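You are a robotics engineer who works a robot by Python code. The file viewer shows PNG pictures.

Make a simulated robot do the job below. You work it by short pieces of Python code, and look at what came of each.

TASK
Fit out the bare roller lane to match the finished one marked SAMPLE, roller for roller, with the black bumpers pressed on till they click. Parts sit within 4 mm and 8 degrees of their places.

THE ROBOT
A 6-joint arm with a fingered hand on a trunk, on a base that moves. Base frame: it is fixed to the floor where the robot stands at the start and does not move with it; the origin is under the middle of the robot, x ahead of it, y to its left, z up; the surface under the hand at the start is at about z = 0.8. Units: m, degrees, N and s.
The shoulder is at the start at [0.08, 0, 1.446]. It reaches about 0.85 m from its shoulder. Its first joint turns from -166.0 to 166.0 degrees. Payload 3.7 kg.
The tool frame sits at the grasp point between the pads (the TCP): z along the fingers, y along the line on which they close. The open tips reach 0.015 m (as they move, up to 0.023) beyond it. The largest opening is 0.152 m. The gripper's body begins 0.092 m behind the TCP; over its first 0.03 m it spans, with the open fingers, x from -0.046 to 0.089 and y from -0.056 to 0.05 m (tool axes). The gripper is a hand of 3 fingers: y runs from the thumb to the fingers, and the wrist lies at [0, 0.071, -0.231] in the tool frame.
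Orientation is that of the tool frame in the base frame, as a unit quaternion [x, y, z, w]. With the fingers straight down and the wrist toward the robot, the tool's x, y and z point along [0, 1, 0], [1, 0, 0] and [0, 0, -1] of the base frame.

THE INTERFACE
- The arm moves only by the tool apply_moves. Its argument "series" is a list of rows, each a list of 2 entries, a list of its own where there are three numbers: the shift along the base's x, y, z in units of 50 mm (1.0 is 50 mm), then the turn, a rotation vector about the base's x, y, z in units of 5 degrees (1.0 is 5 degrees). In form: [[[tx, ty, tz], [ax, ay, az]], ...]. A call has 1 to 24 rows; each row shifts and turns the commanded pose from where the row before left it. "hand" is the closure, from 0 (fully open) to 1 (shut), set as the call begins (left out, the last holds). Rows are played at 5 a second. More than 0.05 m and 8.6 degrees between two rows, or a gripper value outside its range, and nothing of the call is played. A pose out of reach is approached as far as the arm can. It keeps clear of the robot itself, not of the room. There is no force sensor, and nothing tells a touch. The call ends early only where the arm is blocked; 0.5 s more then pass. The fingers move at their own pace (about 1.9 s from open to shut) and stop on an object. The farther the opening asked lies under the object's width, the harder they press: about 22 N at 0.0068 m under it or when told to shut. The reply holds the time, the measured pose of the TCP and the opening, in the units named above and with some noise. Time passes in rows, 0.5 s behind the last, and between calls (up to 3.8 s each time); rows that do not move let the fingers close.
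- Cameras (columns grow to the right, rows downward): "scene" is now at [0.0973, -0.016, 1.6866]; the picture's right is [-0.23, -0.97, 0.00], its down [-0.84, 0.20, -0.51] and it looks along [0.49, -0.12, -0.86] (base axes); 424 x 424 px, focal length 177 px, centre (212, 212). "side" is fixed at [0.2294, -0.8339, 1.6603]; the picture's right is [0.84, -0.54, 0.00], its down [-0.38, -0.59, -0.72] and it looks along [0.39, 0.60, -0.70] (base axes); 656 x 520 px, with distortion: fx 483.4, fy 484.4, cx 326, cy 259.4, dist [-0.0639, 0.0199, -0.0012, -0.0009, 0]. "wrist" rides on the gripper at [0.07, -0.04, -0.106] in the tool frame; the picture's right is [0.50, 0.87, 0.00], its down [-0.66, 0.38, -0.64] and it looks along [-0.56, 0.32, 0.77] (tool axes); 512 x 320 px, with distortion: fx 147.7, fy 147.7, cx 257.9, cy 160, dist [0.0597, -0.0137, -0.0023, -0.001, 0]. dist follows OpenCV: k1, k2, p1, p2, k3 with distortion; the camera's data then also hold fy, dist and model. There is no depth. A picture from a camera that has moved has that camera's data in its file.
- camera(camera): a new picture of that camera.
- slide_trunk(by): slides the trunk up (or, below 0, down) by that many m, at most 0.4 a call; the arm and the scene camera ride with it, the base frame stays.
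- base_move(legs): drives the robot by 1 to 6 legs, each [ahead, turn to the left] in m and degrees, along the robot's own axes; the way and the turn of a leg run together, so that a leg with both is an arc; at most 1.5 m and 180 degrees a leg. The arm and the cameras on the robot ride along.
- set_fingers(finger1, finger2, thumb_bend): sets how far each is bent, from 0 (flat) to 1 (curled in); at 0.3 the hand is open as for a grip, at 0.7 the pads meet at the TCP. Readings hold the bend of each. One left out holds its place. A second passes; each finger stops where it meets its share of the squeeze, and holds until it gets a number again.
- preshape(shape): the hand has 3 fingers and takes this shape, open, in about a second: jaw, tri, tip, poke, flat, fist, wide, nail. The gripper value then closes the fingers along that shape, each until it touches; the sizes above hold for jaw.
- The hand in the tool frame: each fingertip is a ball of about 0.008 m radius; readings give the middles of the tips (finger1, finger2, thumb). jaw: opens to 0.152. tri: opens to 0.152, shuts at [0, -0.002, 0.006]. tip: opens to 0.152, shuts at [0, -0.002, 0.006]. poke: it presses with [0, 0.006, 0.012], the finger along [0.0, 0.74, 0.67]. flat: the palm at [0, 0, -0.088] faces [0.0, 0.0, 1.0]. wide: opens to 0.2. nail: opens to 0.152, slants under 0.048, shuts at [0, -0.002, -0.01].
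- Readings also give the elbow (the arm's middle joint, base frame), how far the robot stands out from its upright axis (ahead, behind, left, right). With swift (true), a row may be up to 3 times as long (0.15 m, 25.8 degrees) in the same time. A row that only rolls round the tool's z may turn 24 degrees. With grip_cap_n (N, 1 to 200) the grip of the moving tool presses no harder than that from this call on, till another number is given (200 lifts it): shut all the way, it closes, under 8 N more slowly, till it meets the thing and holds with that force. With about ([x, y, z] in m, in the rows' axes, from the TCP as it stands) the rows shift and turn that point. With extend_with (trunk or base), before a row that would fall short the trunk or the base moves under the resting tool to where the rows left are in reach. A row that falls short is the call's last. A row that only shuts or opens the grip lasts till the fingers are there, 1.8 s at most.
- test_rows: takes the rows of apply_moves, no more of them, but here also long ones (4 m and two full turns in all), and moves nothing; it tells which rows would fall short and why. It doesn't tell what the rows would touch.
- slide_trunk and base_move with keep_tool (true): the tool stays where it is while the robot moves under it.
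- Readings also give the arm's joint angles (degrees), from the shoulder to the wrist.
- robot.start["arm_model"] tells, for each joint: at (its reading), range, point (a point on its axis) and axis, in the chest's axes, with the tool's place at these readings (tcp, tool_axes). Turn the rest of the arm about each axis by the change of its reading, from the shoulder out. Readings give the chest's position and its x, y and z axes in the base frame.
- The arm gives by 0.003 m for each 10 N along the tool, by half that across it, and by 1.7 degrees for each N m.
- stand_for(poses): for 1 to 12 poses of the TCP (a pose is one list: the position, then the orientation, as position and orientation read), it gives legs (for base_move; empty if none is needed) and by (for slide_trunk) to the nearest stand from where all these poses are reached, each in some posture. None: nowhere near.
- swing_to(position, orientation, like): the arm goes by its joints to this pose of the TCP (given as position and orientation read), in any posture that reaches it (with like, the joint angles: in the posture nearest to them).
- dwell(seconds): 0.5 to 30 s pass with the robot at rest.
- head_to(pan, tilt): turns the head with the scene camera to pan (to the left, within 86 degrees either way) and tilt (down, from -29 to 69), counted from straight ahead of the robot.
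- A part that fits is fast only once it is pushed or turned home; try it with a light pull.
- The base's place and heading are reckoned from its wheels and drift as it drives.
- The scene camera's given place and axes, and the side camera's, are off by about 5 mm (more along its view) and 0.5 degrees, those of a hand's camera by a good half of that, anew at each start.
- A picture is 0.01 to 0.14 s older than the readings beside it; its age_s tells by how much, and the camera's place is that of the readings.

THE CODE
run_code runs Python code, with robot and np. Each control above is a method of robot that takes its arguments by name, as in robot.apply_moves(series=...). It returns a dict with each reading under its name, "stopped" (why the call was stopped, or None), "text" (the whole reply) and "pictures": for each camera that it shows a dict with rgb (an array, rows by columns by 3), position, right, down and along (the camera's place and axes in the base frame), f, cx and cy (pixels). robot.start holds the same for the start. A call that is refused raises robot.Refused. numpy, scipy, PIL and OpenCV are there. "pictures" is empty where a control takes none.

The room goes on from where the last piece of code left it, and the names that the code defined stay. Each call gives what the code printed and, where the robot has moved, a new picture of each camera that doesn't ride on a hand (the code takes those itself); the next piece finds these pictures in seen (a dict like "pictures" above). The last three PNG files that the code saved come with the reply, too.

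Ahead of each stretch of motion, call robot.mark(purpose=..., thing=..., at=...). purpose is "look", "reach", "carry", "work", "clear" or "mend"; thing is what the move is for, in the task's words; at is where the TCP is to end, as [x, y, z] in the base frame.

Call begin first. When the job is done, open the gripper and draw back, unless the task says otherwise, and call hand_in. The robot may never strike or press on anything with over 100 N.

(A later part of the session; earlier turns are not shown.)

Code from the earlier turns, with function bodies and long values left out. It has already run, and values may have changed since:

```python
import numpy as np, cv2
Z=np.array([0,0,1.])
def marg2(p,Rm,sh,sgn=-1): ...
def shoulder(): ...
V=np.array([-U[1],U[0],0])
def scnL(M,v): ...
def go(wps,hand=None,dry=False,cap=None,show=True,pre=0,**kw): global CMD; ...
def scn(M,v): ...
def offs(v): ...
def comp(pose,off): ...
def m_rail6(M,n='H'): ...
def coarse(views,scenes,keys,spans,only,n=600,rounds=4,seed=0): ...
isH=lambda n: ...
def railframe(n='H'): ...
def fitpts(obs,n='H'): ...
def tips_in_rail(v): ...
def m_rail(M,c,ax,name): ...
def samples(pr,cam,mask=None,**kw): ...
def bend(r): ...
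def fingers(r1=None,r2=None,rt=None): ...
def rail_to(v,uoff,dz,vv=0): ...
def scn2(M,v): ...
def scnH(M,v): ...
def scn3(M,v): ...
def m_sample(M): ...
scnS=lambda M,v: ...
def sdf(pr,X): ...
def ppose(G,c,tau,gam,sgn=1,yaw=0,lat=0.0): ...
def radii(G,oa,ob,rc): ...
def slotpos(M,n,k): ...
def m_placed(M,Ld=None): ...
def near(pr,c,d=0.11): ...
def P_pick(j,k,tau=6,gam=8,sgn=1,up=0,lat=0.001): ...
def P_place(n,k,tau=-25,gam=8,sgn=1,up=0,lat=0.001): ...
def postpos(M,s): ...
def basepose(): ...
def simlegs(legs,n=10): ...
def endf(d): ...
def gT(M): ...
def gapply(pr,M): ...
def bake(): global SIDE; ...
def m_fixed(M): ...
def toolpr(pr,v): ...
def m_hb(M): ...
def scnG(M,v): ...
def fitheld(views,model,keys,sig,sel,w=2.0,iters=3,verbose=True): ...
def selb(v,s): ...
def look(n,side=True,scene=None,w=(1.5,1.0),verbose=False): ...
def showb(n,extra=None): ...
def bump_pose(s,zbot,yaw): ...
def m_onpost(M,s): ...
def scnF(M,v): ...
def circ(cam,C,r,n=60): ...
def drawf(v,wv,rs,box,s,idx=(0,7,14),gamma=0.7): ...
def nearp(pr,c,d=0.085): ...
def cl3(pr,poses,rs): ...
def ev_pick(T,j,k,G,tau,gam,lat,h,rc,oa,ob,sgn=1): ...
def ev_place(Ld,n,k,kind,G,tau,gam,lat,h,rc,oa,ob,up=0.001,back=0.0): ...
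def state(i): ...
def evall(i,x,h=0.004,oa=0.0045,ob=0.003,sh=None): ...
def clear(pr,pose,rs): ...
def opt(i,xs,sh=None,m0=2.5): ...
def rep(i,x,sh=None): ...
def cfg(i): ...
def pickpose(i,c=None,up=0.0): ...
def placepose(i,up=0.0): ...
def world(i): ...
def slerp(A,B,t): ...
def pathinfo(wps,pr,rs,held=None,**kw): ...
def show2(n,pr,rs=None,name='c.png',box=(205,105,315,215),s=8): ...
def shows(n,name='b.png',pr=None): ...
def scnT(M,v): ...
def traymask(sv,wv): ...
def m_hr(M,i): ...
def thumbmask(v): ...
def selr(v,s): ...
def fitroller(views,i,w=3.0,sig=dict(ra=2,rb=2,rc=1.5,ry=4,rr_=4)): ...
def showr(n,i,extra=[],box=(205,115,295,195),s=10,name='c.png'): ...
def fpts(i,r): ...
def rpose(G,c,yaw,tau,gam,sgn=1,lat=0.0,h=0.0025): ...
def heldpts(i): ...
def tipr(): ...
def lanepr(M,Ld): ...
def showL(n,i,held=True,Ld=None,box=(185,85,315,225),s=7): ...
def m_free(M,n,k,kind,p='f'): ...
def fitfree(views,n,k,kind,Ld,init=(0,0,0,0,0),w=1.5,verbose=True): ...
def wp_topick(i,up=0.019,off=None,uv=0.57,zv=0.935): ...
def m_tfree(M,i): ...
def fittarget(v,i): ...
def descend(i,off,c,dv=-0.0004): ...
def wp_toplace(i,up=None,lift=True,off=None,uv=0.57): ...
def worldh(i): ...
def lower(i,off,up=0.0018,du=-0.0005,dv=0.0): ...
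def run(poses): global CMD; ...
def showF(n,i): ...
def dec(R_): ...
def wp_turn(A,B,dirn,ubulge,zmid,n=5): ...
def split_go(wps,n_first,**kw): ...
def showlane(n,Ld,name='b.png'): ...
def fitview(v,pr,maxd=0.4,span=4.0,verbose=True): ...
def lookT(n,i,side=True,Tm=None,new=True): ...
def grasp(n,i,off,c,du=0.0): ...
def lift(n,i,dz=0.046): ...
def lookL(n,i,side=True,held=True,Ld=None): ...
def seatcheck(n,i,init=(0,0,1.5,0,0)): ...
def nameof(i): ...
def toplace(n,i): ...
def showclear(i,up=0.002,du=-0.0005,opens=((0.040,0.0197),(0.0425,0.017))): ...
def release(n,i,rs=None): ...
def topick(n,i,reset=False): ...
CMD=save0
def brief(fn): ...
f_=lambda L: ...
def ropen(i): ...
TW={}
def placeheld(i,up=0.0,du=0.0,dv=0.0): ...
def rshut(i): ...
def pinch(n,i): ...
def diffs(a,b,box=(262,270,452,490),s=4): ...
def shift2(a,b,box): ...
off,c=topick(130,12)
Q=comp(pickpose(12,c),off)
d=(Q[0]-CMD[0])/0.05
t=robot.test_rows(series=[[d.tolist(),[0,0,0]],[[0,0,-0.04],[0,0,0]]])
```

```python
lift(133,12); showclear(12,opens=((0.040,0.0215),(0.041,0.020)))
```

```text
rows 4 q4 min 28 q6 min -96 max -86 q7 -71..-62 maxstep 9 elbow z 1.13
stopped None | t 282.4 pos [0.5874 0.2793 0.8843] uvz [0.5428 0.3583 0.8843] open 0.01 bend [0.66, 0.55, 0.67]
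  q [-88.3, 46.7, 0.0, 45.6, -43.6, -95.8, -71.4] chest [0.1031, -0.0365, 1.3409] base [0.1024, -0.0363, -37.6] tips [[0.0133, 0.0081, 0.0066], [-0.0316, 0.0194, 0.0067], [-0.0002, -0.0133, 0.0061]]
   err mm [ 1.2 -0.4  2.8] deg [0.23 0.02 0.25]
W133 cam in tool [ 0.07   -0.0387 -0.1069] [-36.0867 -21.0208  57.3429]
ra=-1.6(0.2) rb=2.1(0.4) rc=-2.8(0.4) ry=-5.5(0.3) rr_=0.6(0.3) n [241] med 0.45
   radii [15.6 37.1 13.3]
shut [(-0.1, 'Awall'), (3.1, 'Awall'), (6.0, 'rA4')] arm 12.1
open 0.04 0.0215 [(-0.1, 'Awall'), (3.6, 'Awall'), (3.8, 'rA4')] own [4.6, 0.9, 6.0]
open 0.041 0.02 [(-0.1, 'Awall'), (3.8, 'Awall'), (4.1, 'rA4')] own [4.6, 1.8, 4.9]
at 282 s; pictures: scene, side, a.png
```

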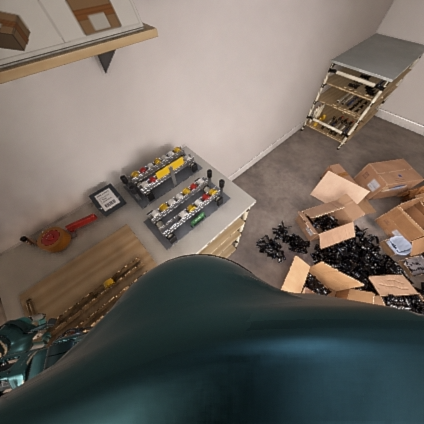

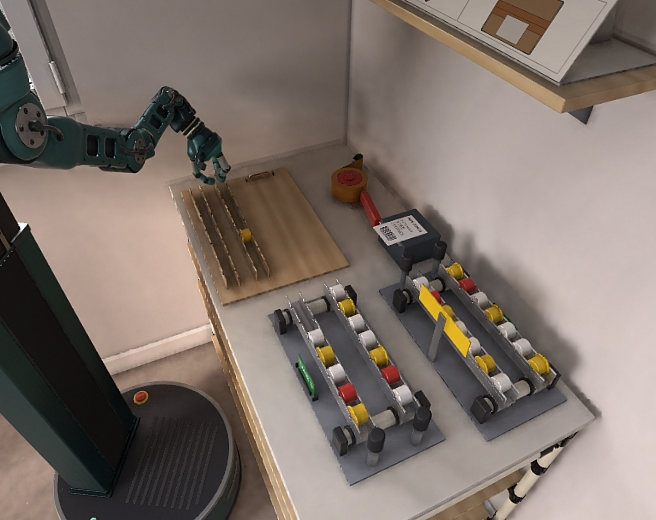

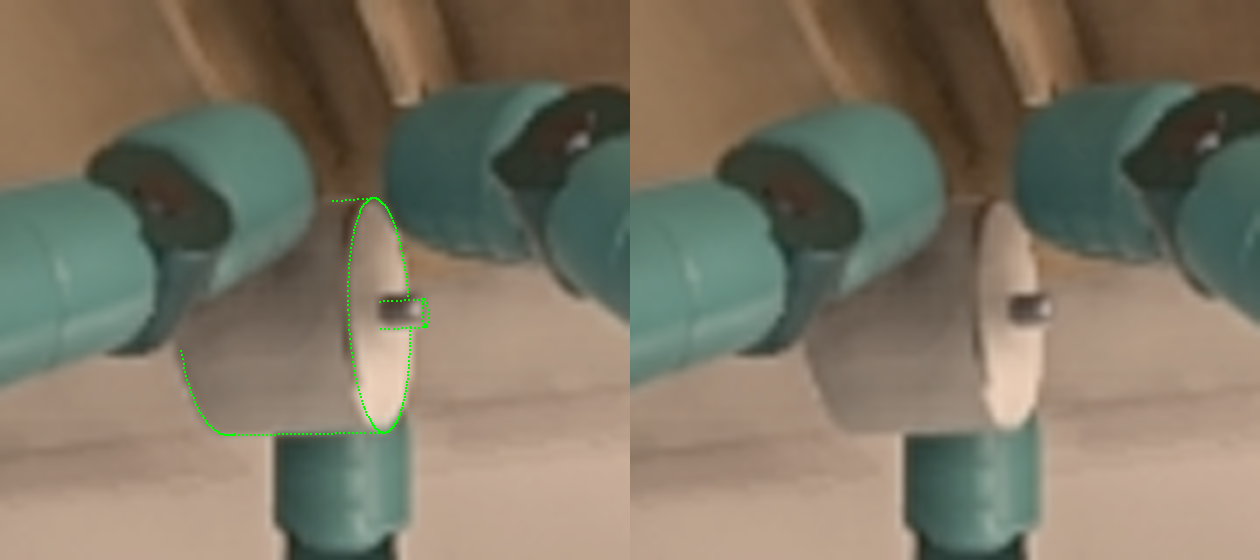

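```python
off=toplace(134,12); showclear(12,opens=((0.040,0.0215),(0.042,0.018)))
hp_=heldpts(12)
for tw in (-2,-1,0,1,2):
  for du in (-0.0005,-0.0011):
    TW[12]=tw; Qt=placeheld(12,0.0015,du=du); pr=nearp(worldh(12),Qt[0])
    d,w=sdf(pr,Qt[0]+Z*0.015+hp_@Qt[1].T)
    print(tw,du,f_(cl3(pr,[(Qt[0]+Z*z,Qt[1]) for z in (0,0.004,0.008)],tipr())),'roller %.1f'%(d.min()*1e3))
TW[12]=0
```

```text
arm [15, 12, 10, 9, 9, 11, 13, 16, 16, 15, 14, 13, 13, 13, 13, 12]
   clear [24, 38, 44, 47, 48, 45, 58, 61, 65, 75, 44, 30, 27, 21, 10, 4]
   rows 16 q4 min 55 q6 min -106 max -69 q7 -157..-77 maxstep 14 elbow z 1.00
stopped None | t 286.0 pos [ 0.5189 -0.3046  0.9202] uvz [ 0.5562 -0.2294  0.9202] open 0.0097 bend [0.66, 0.55, 0.67]
  q [-20.9, 2.7, 0.0, 118.8, -34.9, -70.1, -155.8] chest [0.1027, -0.0366, 1.341] base [0.1024, -0.0363, -37.6] tips [[0.0133, 0.0081, 0.0066], [-0.0316, 0.0194, 0.0067], [0.0003, -0.0126, 0.0059]]
   err mm [0.6 1.4 2.1] deg [0.14 0.28 0.15]
W134 cam in tool [ 0.0713 -0.0397 -0.1061] [-36.2716 -21.0384  57.5107]
ra=-1.2(0.1) rb=2.0(0.3) rc=-2.8(0.3) ry=-3.8(0.3) rr_=2.0(0.3) n [242] med 0.36

  W134 949 med 0.34 [-0.7  0.7  1.5] [-0.11 -0.21 -0.04]
   true-cmd [-0.6  1.7  3.8] [0.07 0.02 0.08]
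   roller-seat [-1.5  1.4 30.8] yaw 0.9 roll 2.0
shut [(0.5, 'Awall'), (3.4, 'Awall'), (6.2, 'rA4')] arm 11.9
open 0.04 0.0215 [(0.5, 'Awall'), (3.9, 'Awall'), (3.8, 'rA4')] own [5.2, 0.9, 6.2]
open 0.042 0.018 [(0.5, 'Awall'), (4.4, 'Awall'), (4.6, 'rA4')] own [5.2, 2.7, 3.7]
-2 -0.0005 [(1.0, 'Awall:0'), (4.6, 'Awall:5'), (5.6, 'Awall:0')] roller 0.7
-2 -0.0011 [(1.6, 'Awall:0'), (4.1, 'Awall:5'), (5.1, 'Awall:0')] roller 0.1
-1 -0.0005 [(0.7, 'Awall:0'), (4.0, 'Awall:5'), (5.9, 'Awall:0')] roller 0.9
-1 -0.0011 [(1.3, 'Awall:0'), (3.4, 'Awall:5'), (5.4, 'Awall:0')] roller 0.3
0 -0.0005 [(0.4, 'Awall:0'), (3.3, 'Awall:5'), (6.0, 'rA4:0')] roller 1.1
0 -0.0011 [(1.0, 'Awall:0'), (2.7, 'Awall:5'), (5.7, 'Awall:0')] roller 0.5
1 -0.0005 [(0.1, 'Awall:0'), (2.7, 'Awall:5'), (5.9, 'rA4:0')] roller 0.9
1 -0.0011 [(0.7, 'Awall:0'), (2.1, 'Awall:5'), (5.9, 'rA4:0')] roller 0.3
2 -0.0005 [(-0.2, 'Awall:0'), (2.0, 'Awall:5'), (5.9, 'rA4:0')] roller 0.7
2 -0.0011 [(0.4, 'Awall:0'), (1.4, 'Awall:5'), (5.9, 'rA4:0')] roller 0.1
at 286 s; pictures: scene, side, c.png, b.png
```

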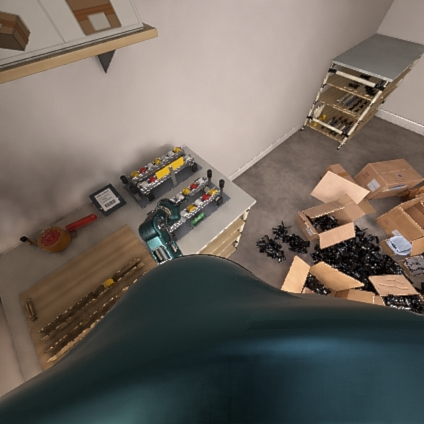

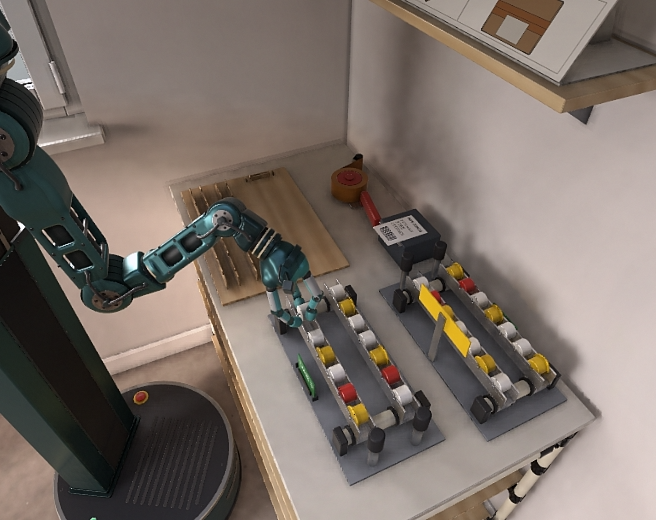

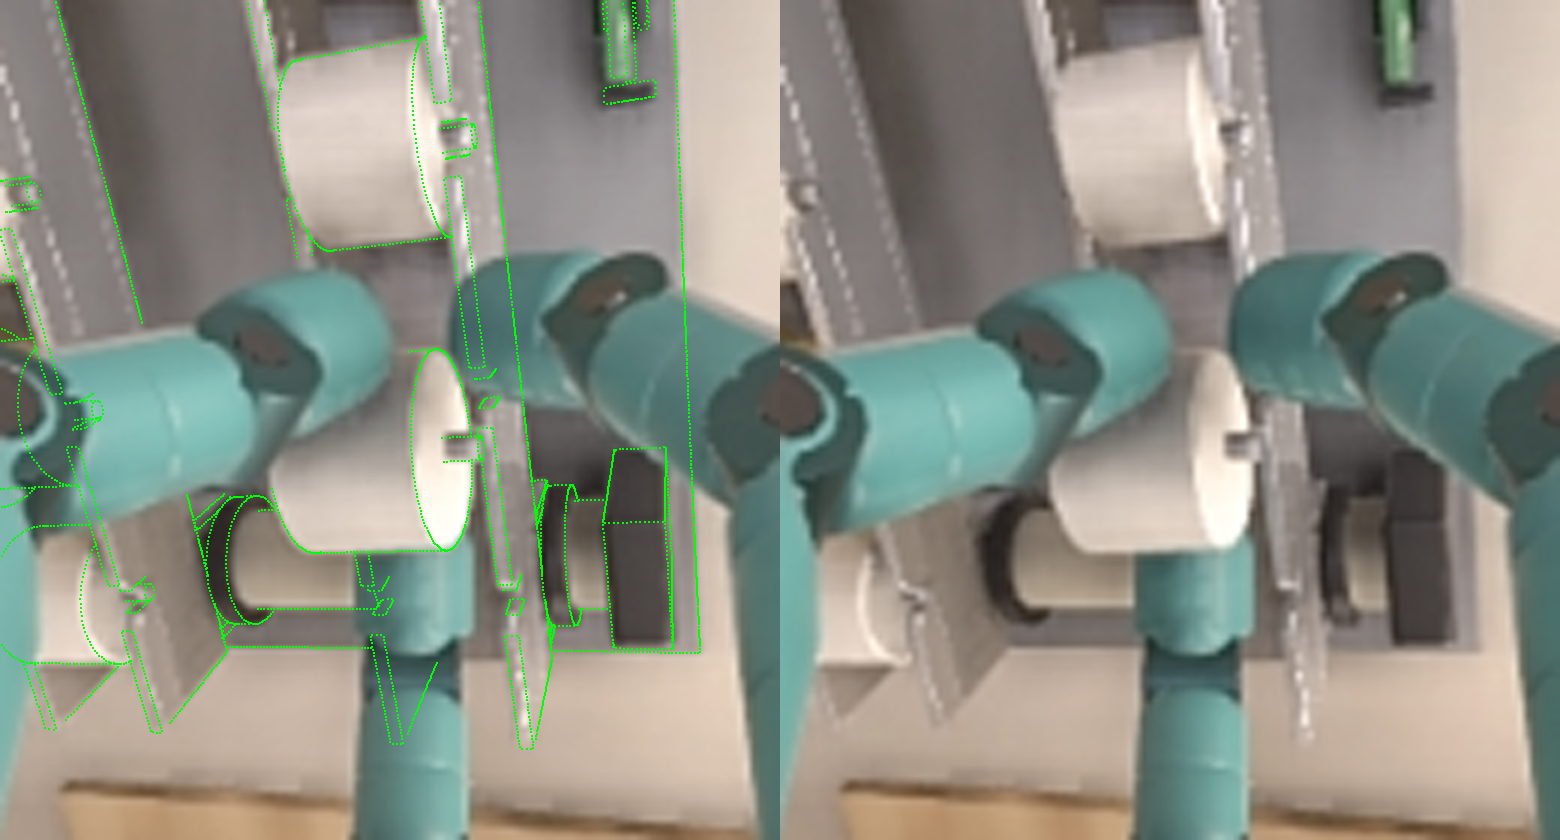

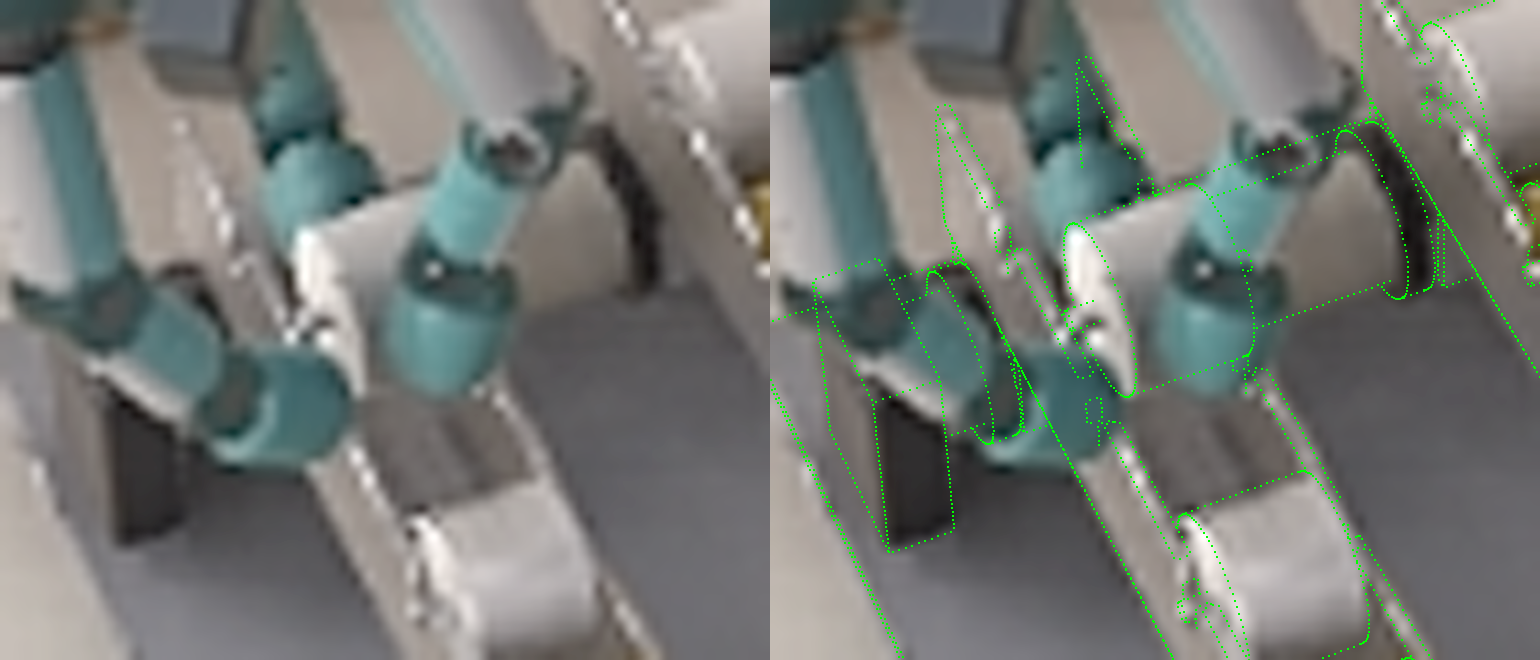

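```python
TW[12]=-1.3
lower(12,off,du=-0.0007,up=0.0014,dv=-0.0001); f=seatcheck(135,12); print(f); showclear(12,opens=((0.0415,0.0195),(0.042,0.018)))
```

```text
move [ -0.   -1.1 -29.7] arm 12.0 [(0.3, 'Awall'), (4.7, 'Awall'), (5.9, 'rA4')] [(0.3, 'Awall'), (4.2, 'Awall'), (3.3, 'rA4')]
stopped None | t 287.6 pos [ 0.5189 -0.3065  0.8914] uvz [ 0.5565 -0.2313  0.8914] open 0.0097 bend [0.66, 0.55, 0.67]
  q [-21.2, 0.3, 0.0, 114.2, -38.6, -64.0, -148.0] chest [0.1031, -0.0365, 1.3409] base [0.1024, -0.0363, -37.6] tips [[0.0133, 0.0081, 0.0066], [-0.0316, 0.0194, 0.0067], [0.0003, -0.0126, 0.0059]]
   err mm [0.9 0.6 3. ]
W135 cam in tool [ 0.0701 -0.0398 -0.1085] [-36.2442 -21.0031  57.4848]

  W135 992 med 0.33 [-1.   0.6  0.9] [-0.18 -0.16  0.04]
   true-cmd [-0.4  1.7  5.1] [ 0.13 -0.21  0.44]
fdu=0.7(0.5) fdv=0.2(0.5) fdz=2.5(1.0) fyw=-1.1(0.9) frl=-2.4(1.1)
  W135 148 med 0.13 [-1.   0.6  0.9] [-0.18 -0.16  0.04]
[ 0.671   0.2138  2.5138 -1.0959 -2.3562]
shut [(0.9, 'Awall'), (4.2, 'Awall'), (6.1, 'Awall')] arm 11.9
open 0.0415 0.0195 [(0.9, 'Awall'), (4.6, 'Awall'), (4.2, 'rA4')] own [5.5, 2.3, 4.8]
open 0.042 0.018 [(0.9, 'Awall'), (4.5, 'Awall'), (4.6, 'rA4')] own [5.5, 2.7, 3.7]
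at 288 s; pictures: scene, side, c.png, b.png
```

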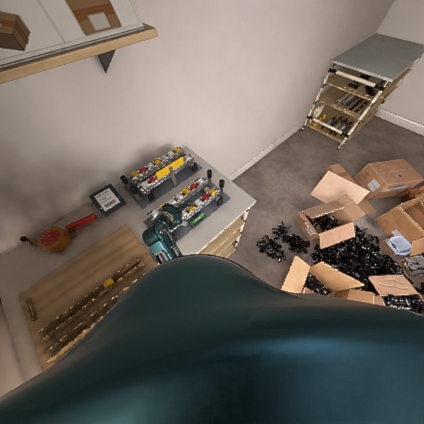

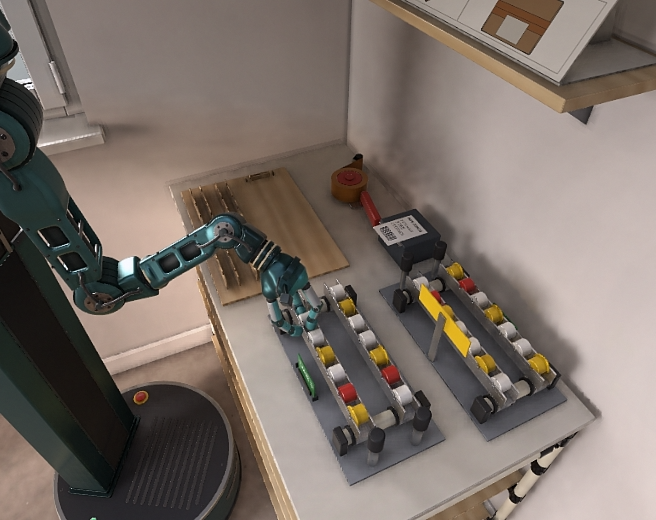

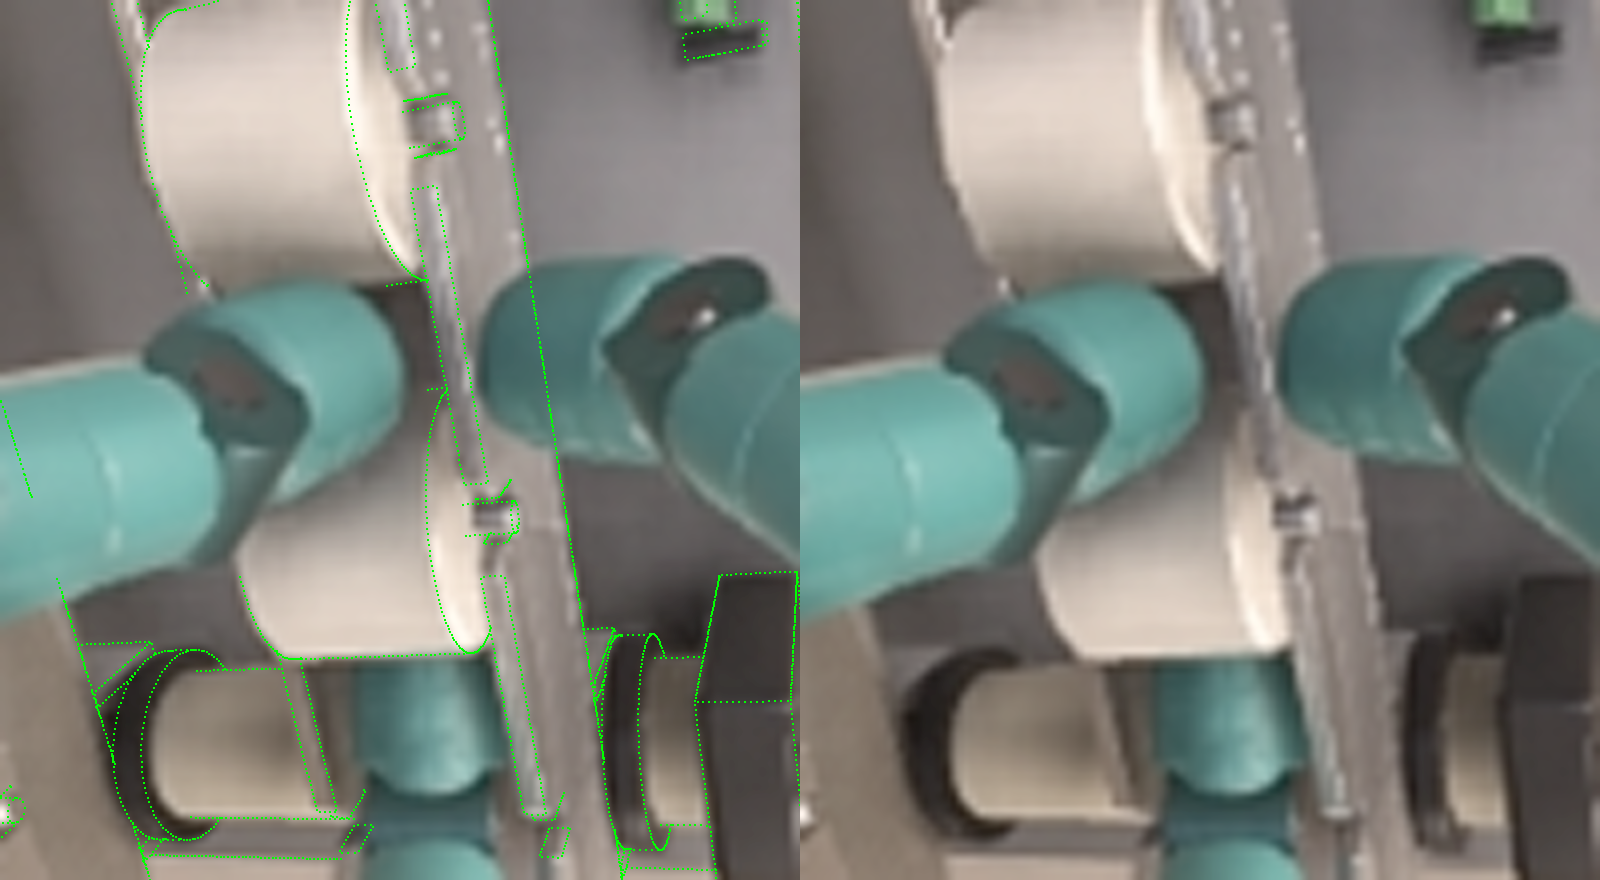

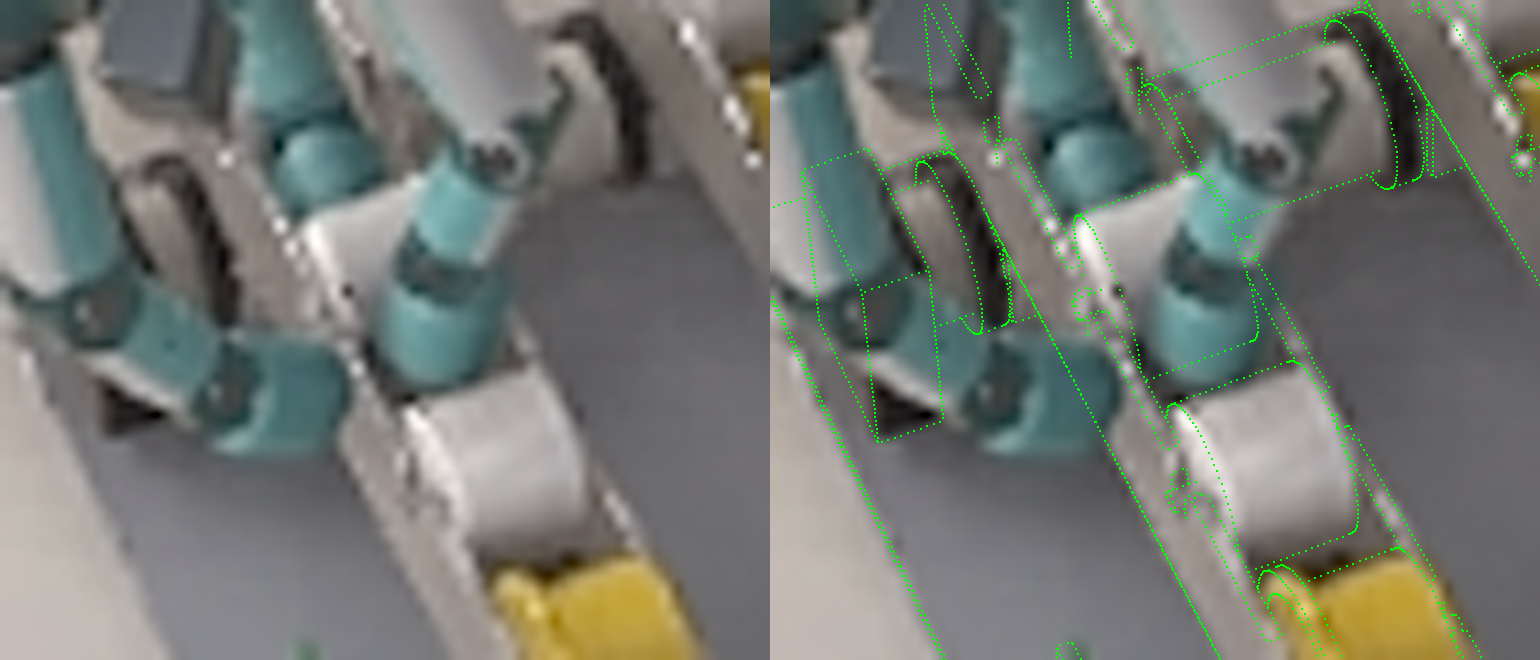

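```python
release(136,12,rs=(0.0163,0.0412,0.0193)); print(np.round(np.array(tipr())*1e3,1))
```

```text
stopped None | t 288.5 pos [ 0.5176 -0.3061  0.8923] uvz [ 0.5552 -0.2311  0.8923] open 0.017 bend [0.65, 0.52, 0.64]
  q [-21.1, 0.2, 0.0, 114.2, -38.7, -64.1, -148.0] chest [0.1029, -0.0366, 1.341] base [0.1024, -0.0363, -37.6] tips [[0.0156, 0.0093, 0.0061], [-0.0367, 0.0214, 0.007], [0.0, -0.019, 0.0069]]
W136 cam in tool [ 0.0703 -0.04   -0.1068] [-36.3257 -21.0775  57.3331]

  W136 1017 med 0.34 [-0.5  0.   0.7] [-0.19 -0.2   0.04]
   true-cmd [-1.1  1.   5.1] [ 0.14 -0.19  0.37]
fdu=0.8(0.6) fdv=0.1(0.5) fdz=-1.3(1.0) fyw=-0.9(1.0) frl=-0.0(1.3)
  W136 147 med 0.13 [-0.5  0.   0.7] [-0.19 -0.2   0.04]
   own clearance [8.8 2.5 5.4]
[18.2 42.5 19. ]
at 289 s; pictures: scene, side, a.png, b.png
```

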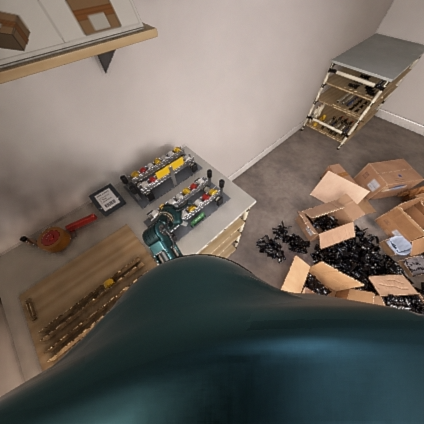

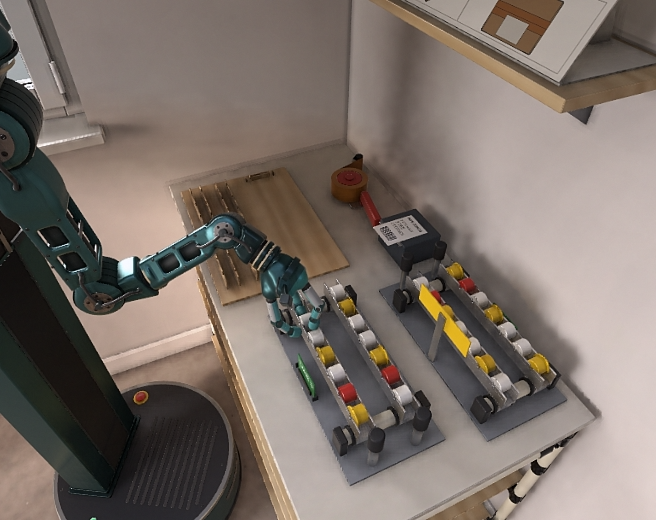

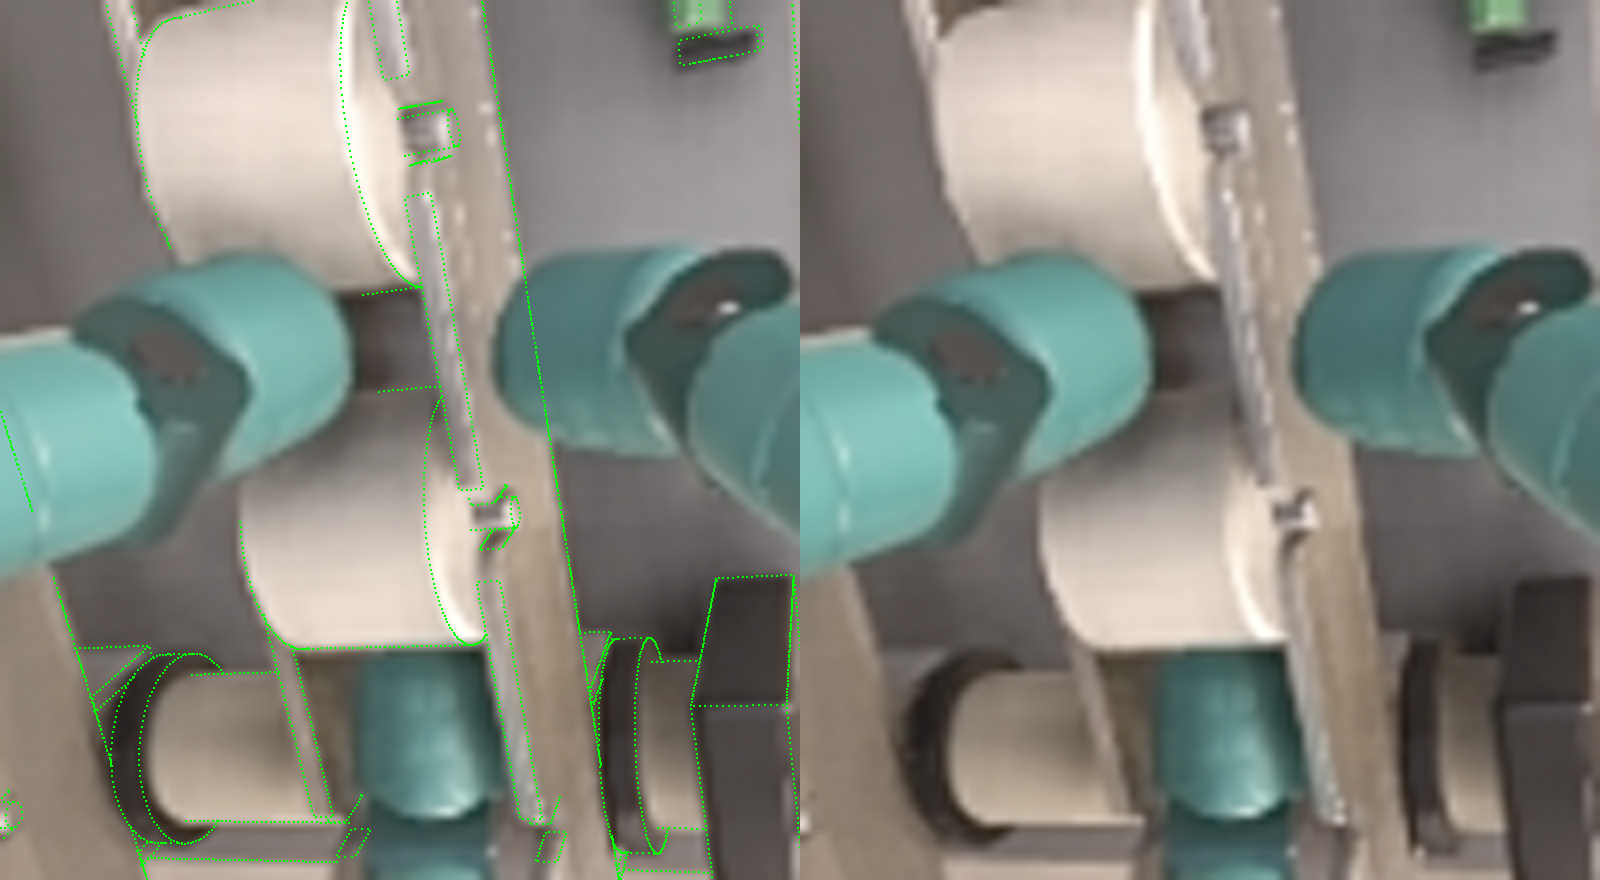

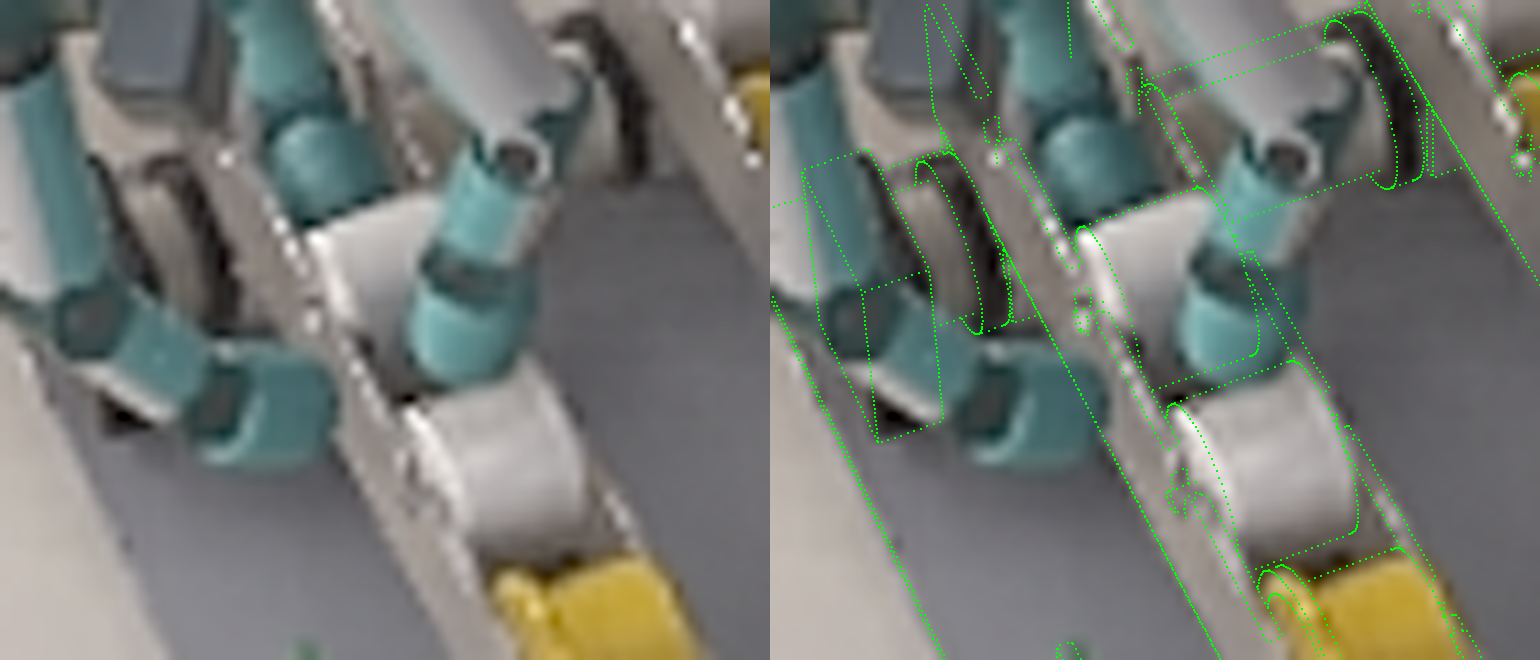

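```python
off,c=topick(137,13)
```

```text
arm [12, 12, 13, 13, 13, 14, 14, 15, 13, 13, 13, 15, 16]
   clear [1, 14, 30, 42, 42, 66, 62, 55, 47, 30, 18, 9, 5]
   rows 13 q4 min 98 q6 min -102 max -65 q7 -151..-100 maxstep 8 elbow z 1.00
stopped None | t 291.6 pos [0.5511 0.0532 0.8608] uvz [0.5383 0.1294 0.8608] open 0.0175 bend [0.65, 0.52, 0.64]
  q [-70.0, 13.6, 0.0, 98.3, -44.5, -99.8, -100.9] chest [0.1029, -0.0367, 1.341] base [0.1024, -0.0363, -37.6] tips [[0.0156, 0.0093, 0.0061], [-0.0365, 0.0212, 0.0061], [0.0, -0.0199, 0.0066]]
   err mm [0.2 0.6 5.1] deg [0.17 0.01 0.22]
W137 cam in tool [ 0.0711 -0.0391 -0.1068] [-36.1845 -20.985   57.4541]

  W137 693 med 0.23 [ 1.1 -0.2 -0.5] [-0.06 -0.11  0.15]
   true-cmd [0.6 0.4 4.9] [ 0.09 -0.13  0.35]
   true-wanted [ 1.6  2.  20.9] [ 0.09 -0.13  0.35]
fdu=0.3(0.2) fdv=0.1(0.2) fyw=-1.4(0.7)
  W137 212 med 0.31 [ 1.1 -0.2 -0.5] [-0.06 -0.11  0.15]
   open radii [18.2 42.2 19.9] clear [(3.9, 'twall:7'), (3.0, 'twall:2'), (1.4, 't12:0')]
at 292 s; pictures: scene, side, c.png, b.png
```

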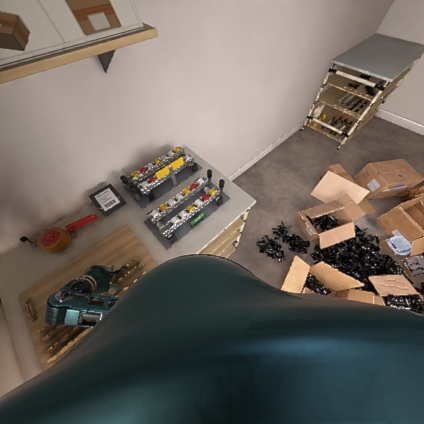

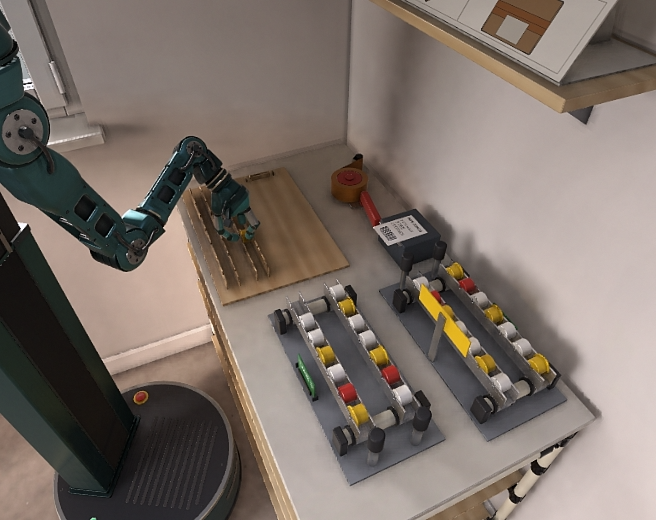

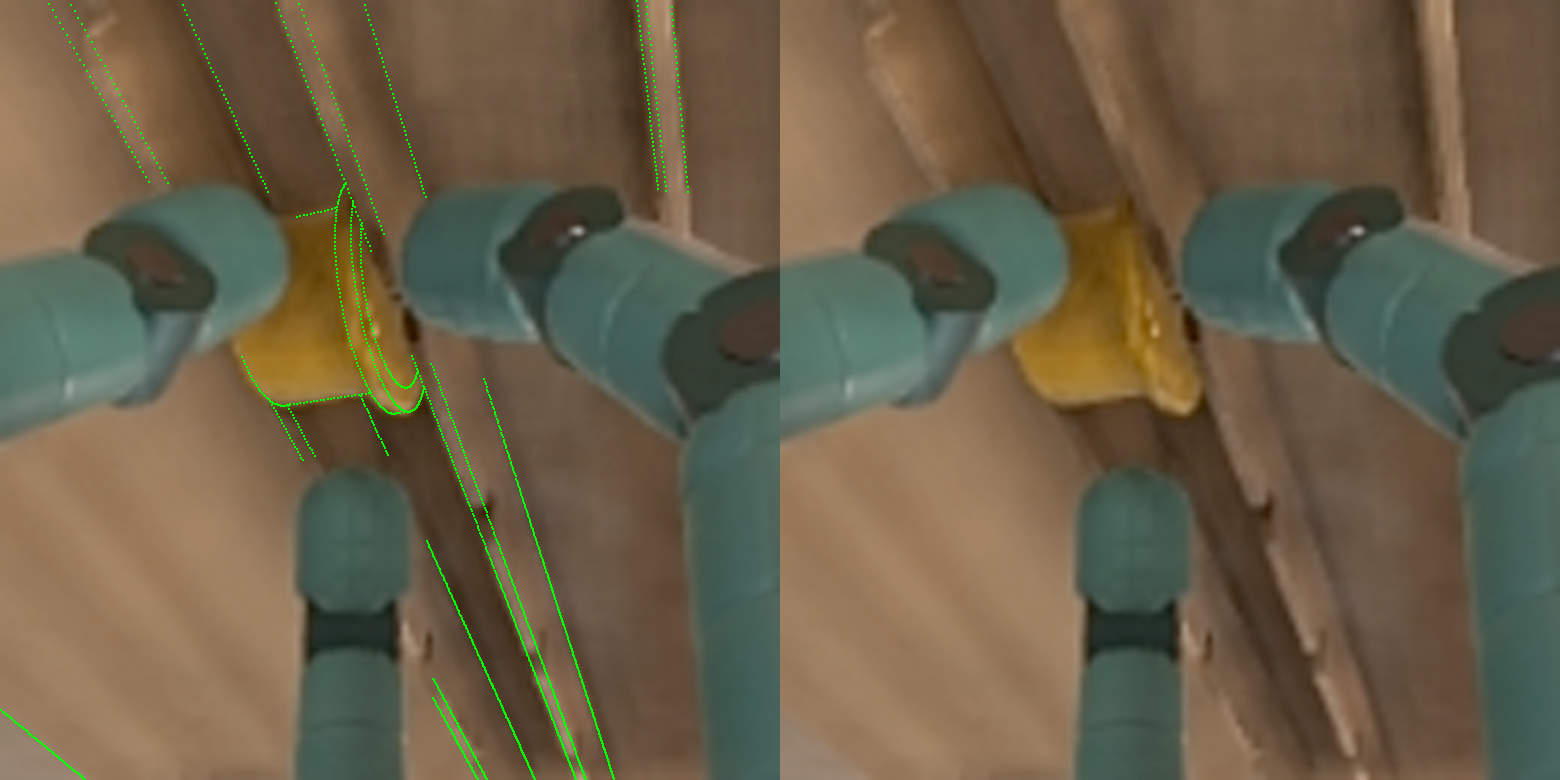

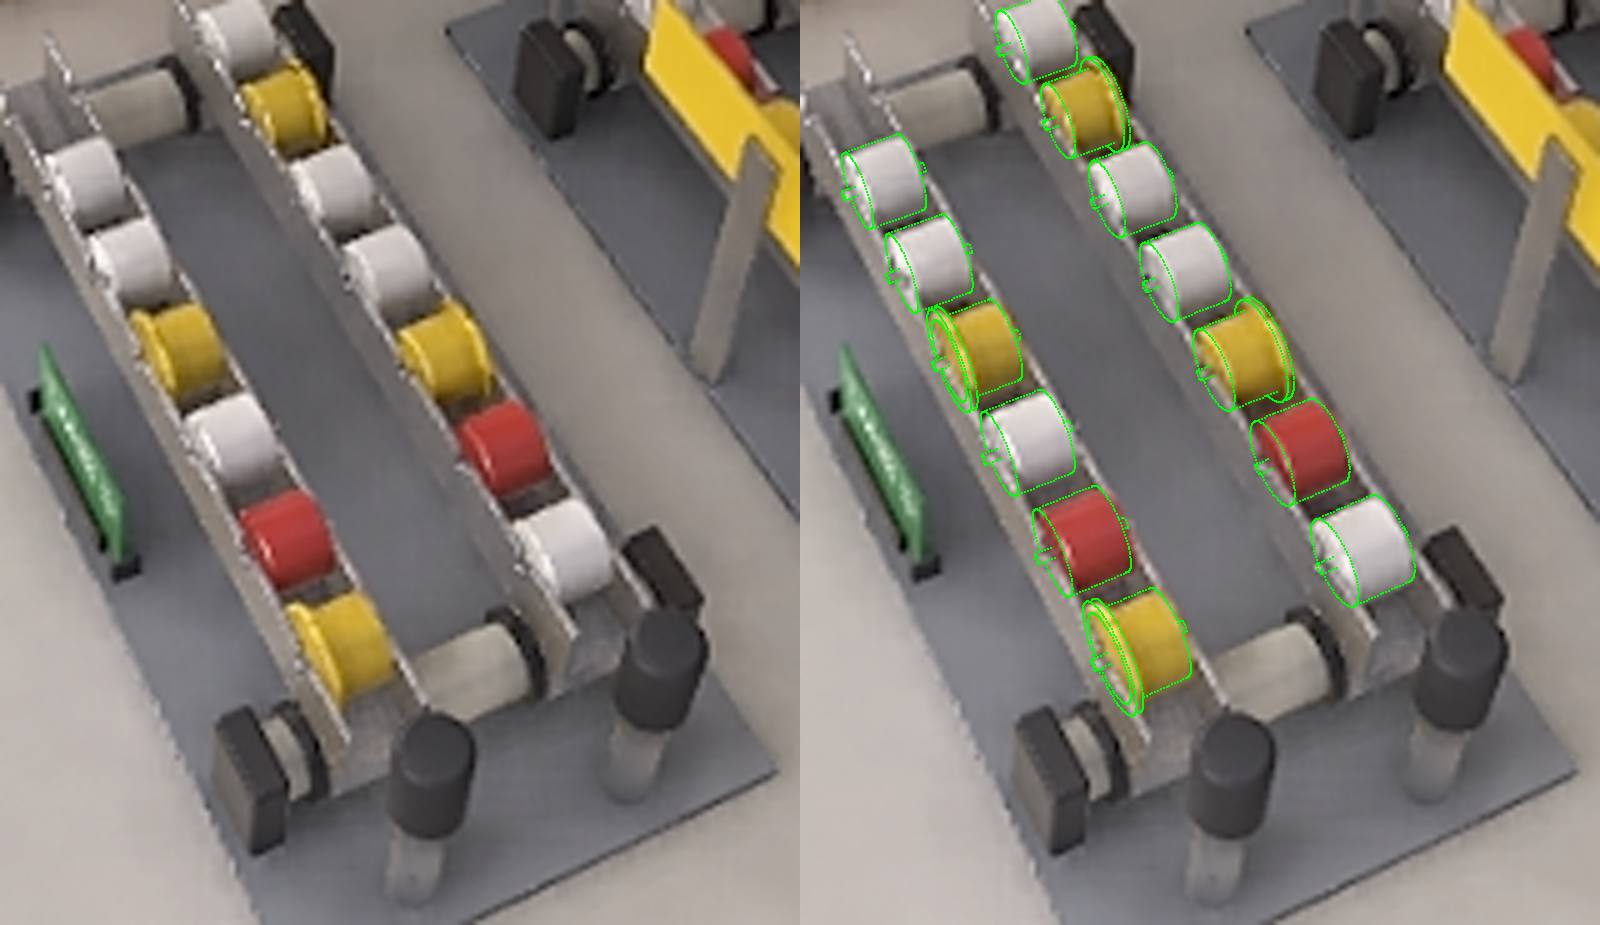

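```python
grasp(138,13,off,c+V*0.0003)
```

```text
rows 3 q4 min 94 q6 min -99 max -97 q7 -100..-97 maxstep 2 elbow z 1.02
stopped None | t 292.6 pos [0.5493 0.0535 0.8372] uvz [0.5365 0.1294 0.8372] open 0.0175 bend [0.65, 0.52, 0.64]
  q [-70.0, 12.8, 0.0, 94.6, -44.1, -96.9, -97.4] chest [0.1029, -0.0366, 1.3409] base [0.1024, -0.0363, -37.6] tips [[0.0156, 0.0093, 0.0061], [-0.0365, 0.0212, 0.0061], [0.0, -0.0199, 0.0066]]
   err mm [-0.3  2.   2.3] deg [ 0.08 -0.22  0.08]
W138 cam in tool [ 0.0703 -0.0419 -0.1054] [-36.411  -20.8972  57.4238]

  W138 642 med 0.26 [ 1.2 -0.4  1.7] [ 0.02 -0.06  0.06]
   true-cmd [1.4 0.9 3.9] [ 0.19 -0.25  0.17]
   true-wanted [ 1.   1.2 -0.9] [ 0.1  -0.11 -0.17]
   vs roller [ 0.8  0.8 -0.9]
stopped None | t 293.9 pos [0.5492 0.0536 0.8371] uvz [0.5364 0.1295 0.8371] open 0.0153 bend [0.65, 0.56, 0.65]
  q [-70.0, 12.8, 0.0, 94.7, -44.1, -96.9, -97.4] chest [0.103, -0.0365, 1.3409] base [0.1024, -0.0363, -37.6] tips [[0.0156, 0.0093, 0.0061], [-0.0305, 0.0166, 0.0071], [-0.0009, -0.0175, 0.0056]]
   radii [18.2 34.7 17.5]
W139 cam in tool [ 0.0703 -0.0419 -0.1055] [-36.4089 -20.8851  57.4189]
at 294 s; pictures: scene, side, c.png, a.png
```

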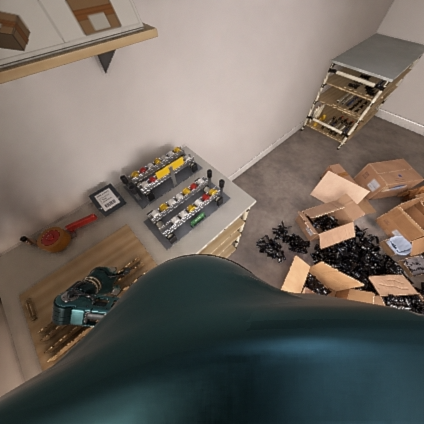

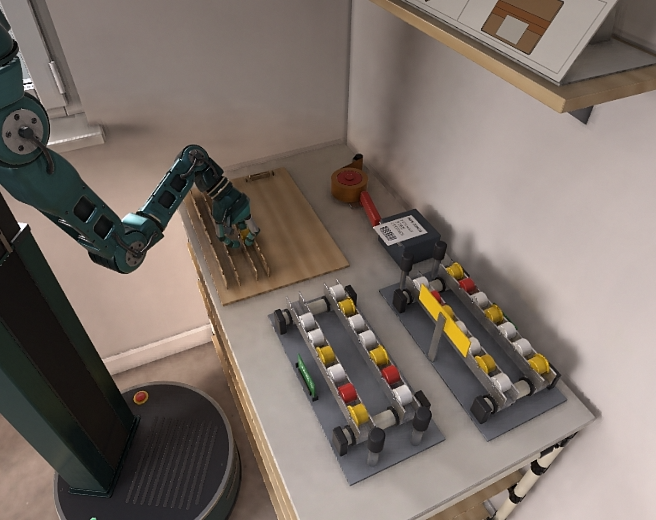

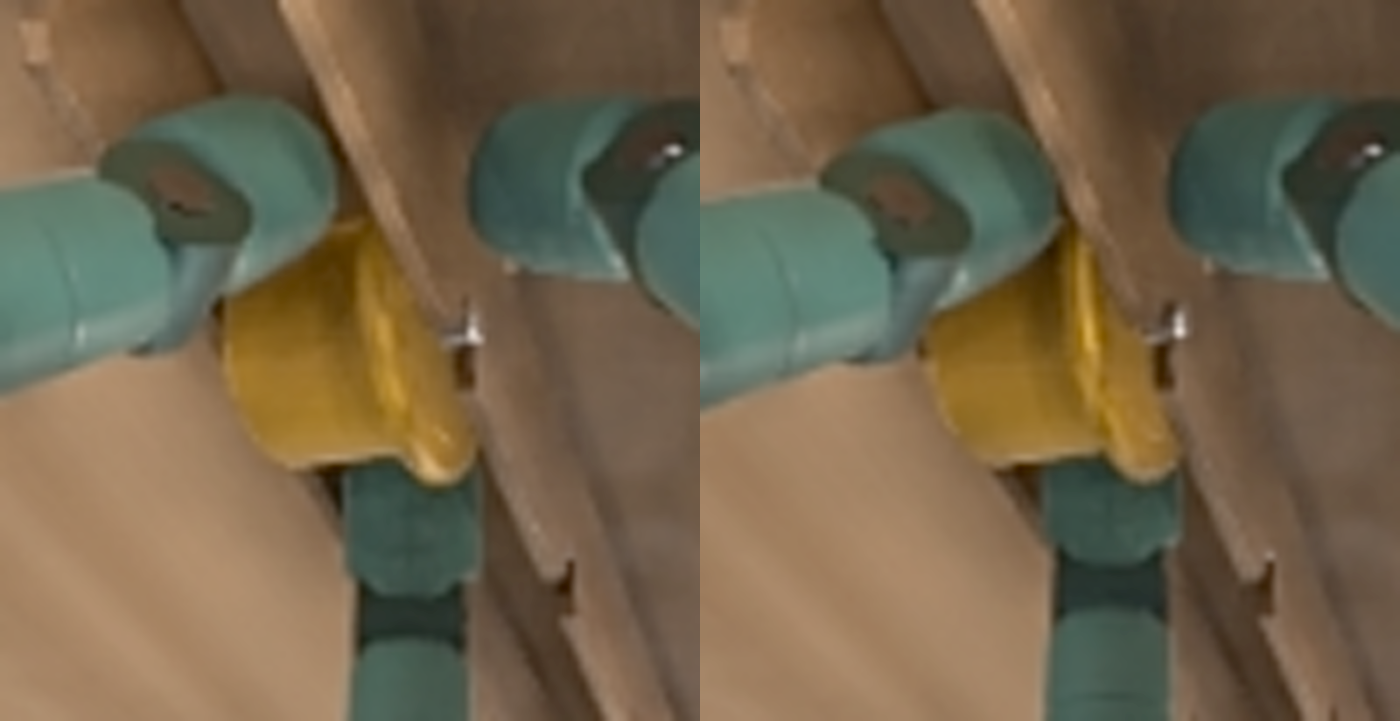

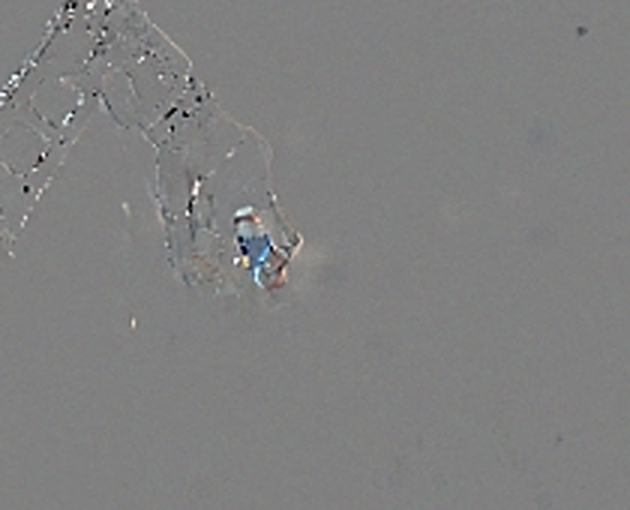

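```python
lift(140,13); showclear(13,opens=((0.040,0.0215),(0.041,0.020)))
```

```text
rows 4 q4 min 95 q6 min -103 max -97 q7 -104..-98 maxstep 4 elbow z 1.02
stopped None | t 295.2 pos [0.5504 0.0511 0.8825] uvz [0.5379 0.1272 0.8825] open 0.0152 bend [0.65, 0.56, 0.66]
  q [-69.9, 14.6, 0.0, 102.2, -45.3, -103.4, -104.0] chest [0.1029, -0.0366, 1.3409] base [0.1024, -0.0363, -37.6] tips [[0.0156, 0.0093, 0.0061], [-0.0305, 0.0166, 0.0071], [-0.0011, -0.0171, 0.0065]]
   err mm [ 1.1 -0.2  1.6] deg [ 0.13 -0.32  0.08]
W140 cam in tool [ 0.0708 -0.0388 -0.1073] [-36.3039 -20.8883  57.4913]
ra=-1.3(0.1) rb=-1.1(0.3) rc=-0.3(0.3) ry=2.5(0.2) rr_=0.9(0.2) n [430] med 0.38
   radii [18.2 34.7 17.1]
shut [(4.1, 'Awall'), (2.1, 'Awall'), (4.5, 'rA5')] arm 12.3
open 0.04 0.0215 [(4.1, 'Awall'), (1.1, 'Aslot'), (2.8, 'rA5')] own [7.4, 2.9, 2.8]
open 0.041 0.02 [(4.1, 'Awall'), (1.0, 'Aslot'), (3.3, 'rA5')] own [7.4, 3.7, 1.6]
at 295 s; pictures: scene, side, a.png
```

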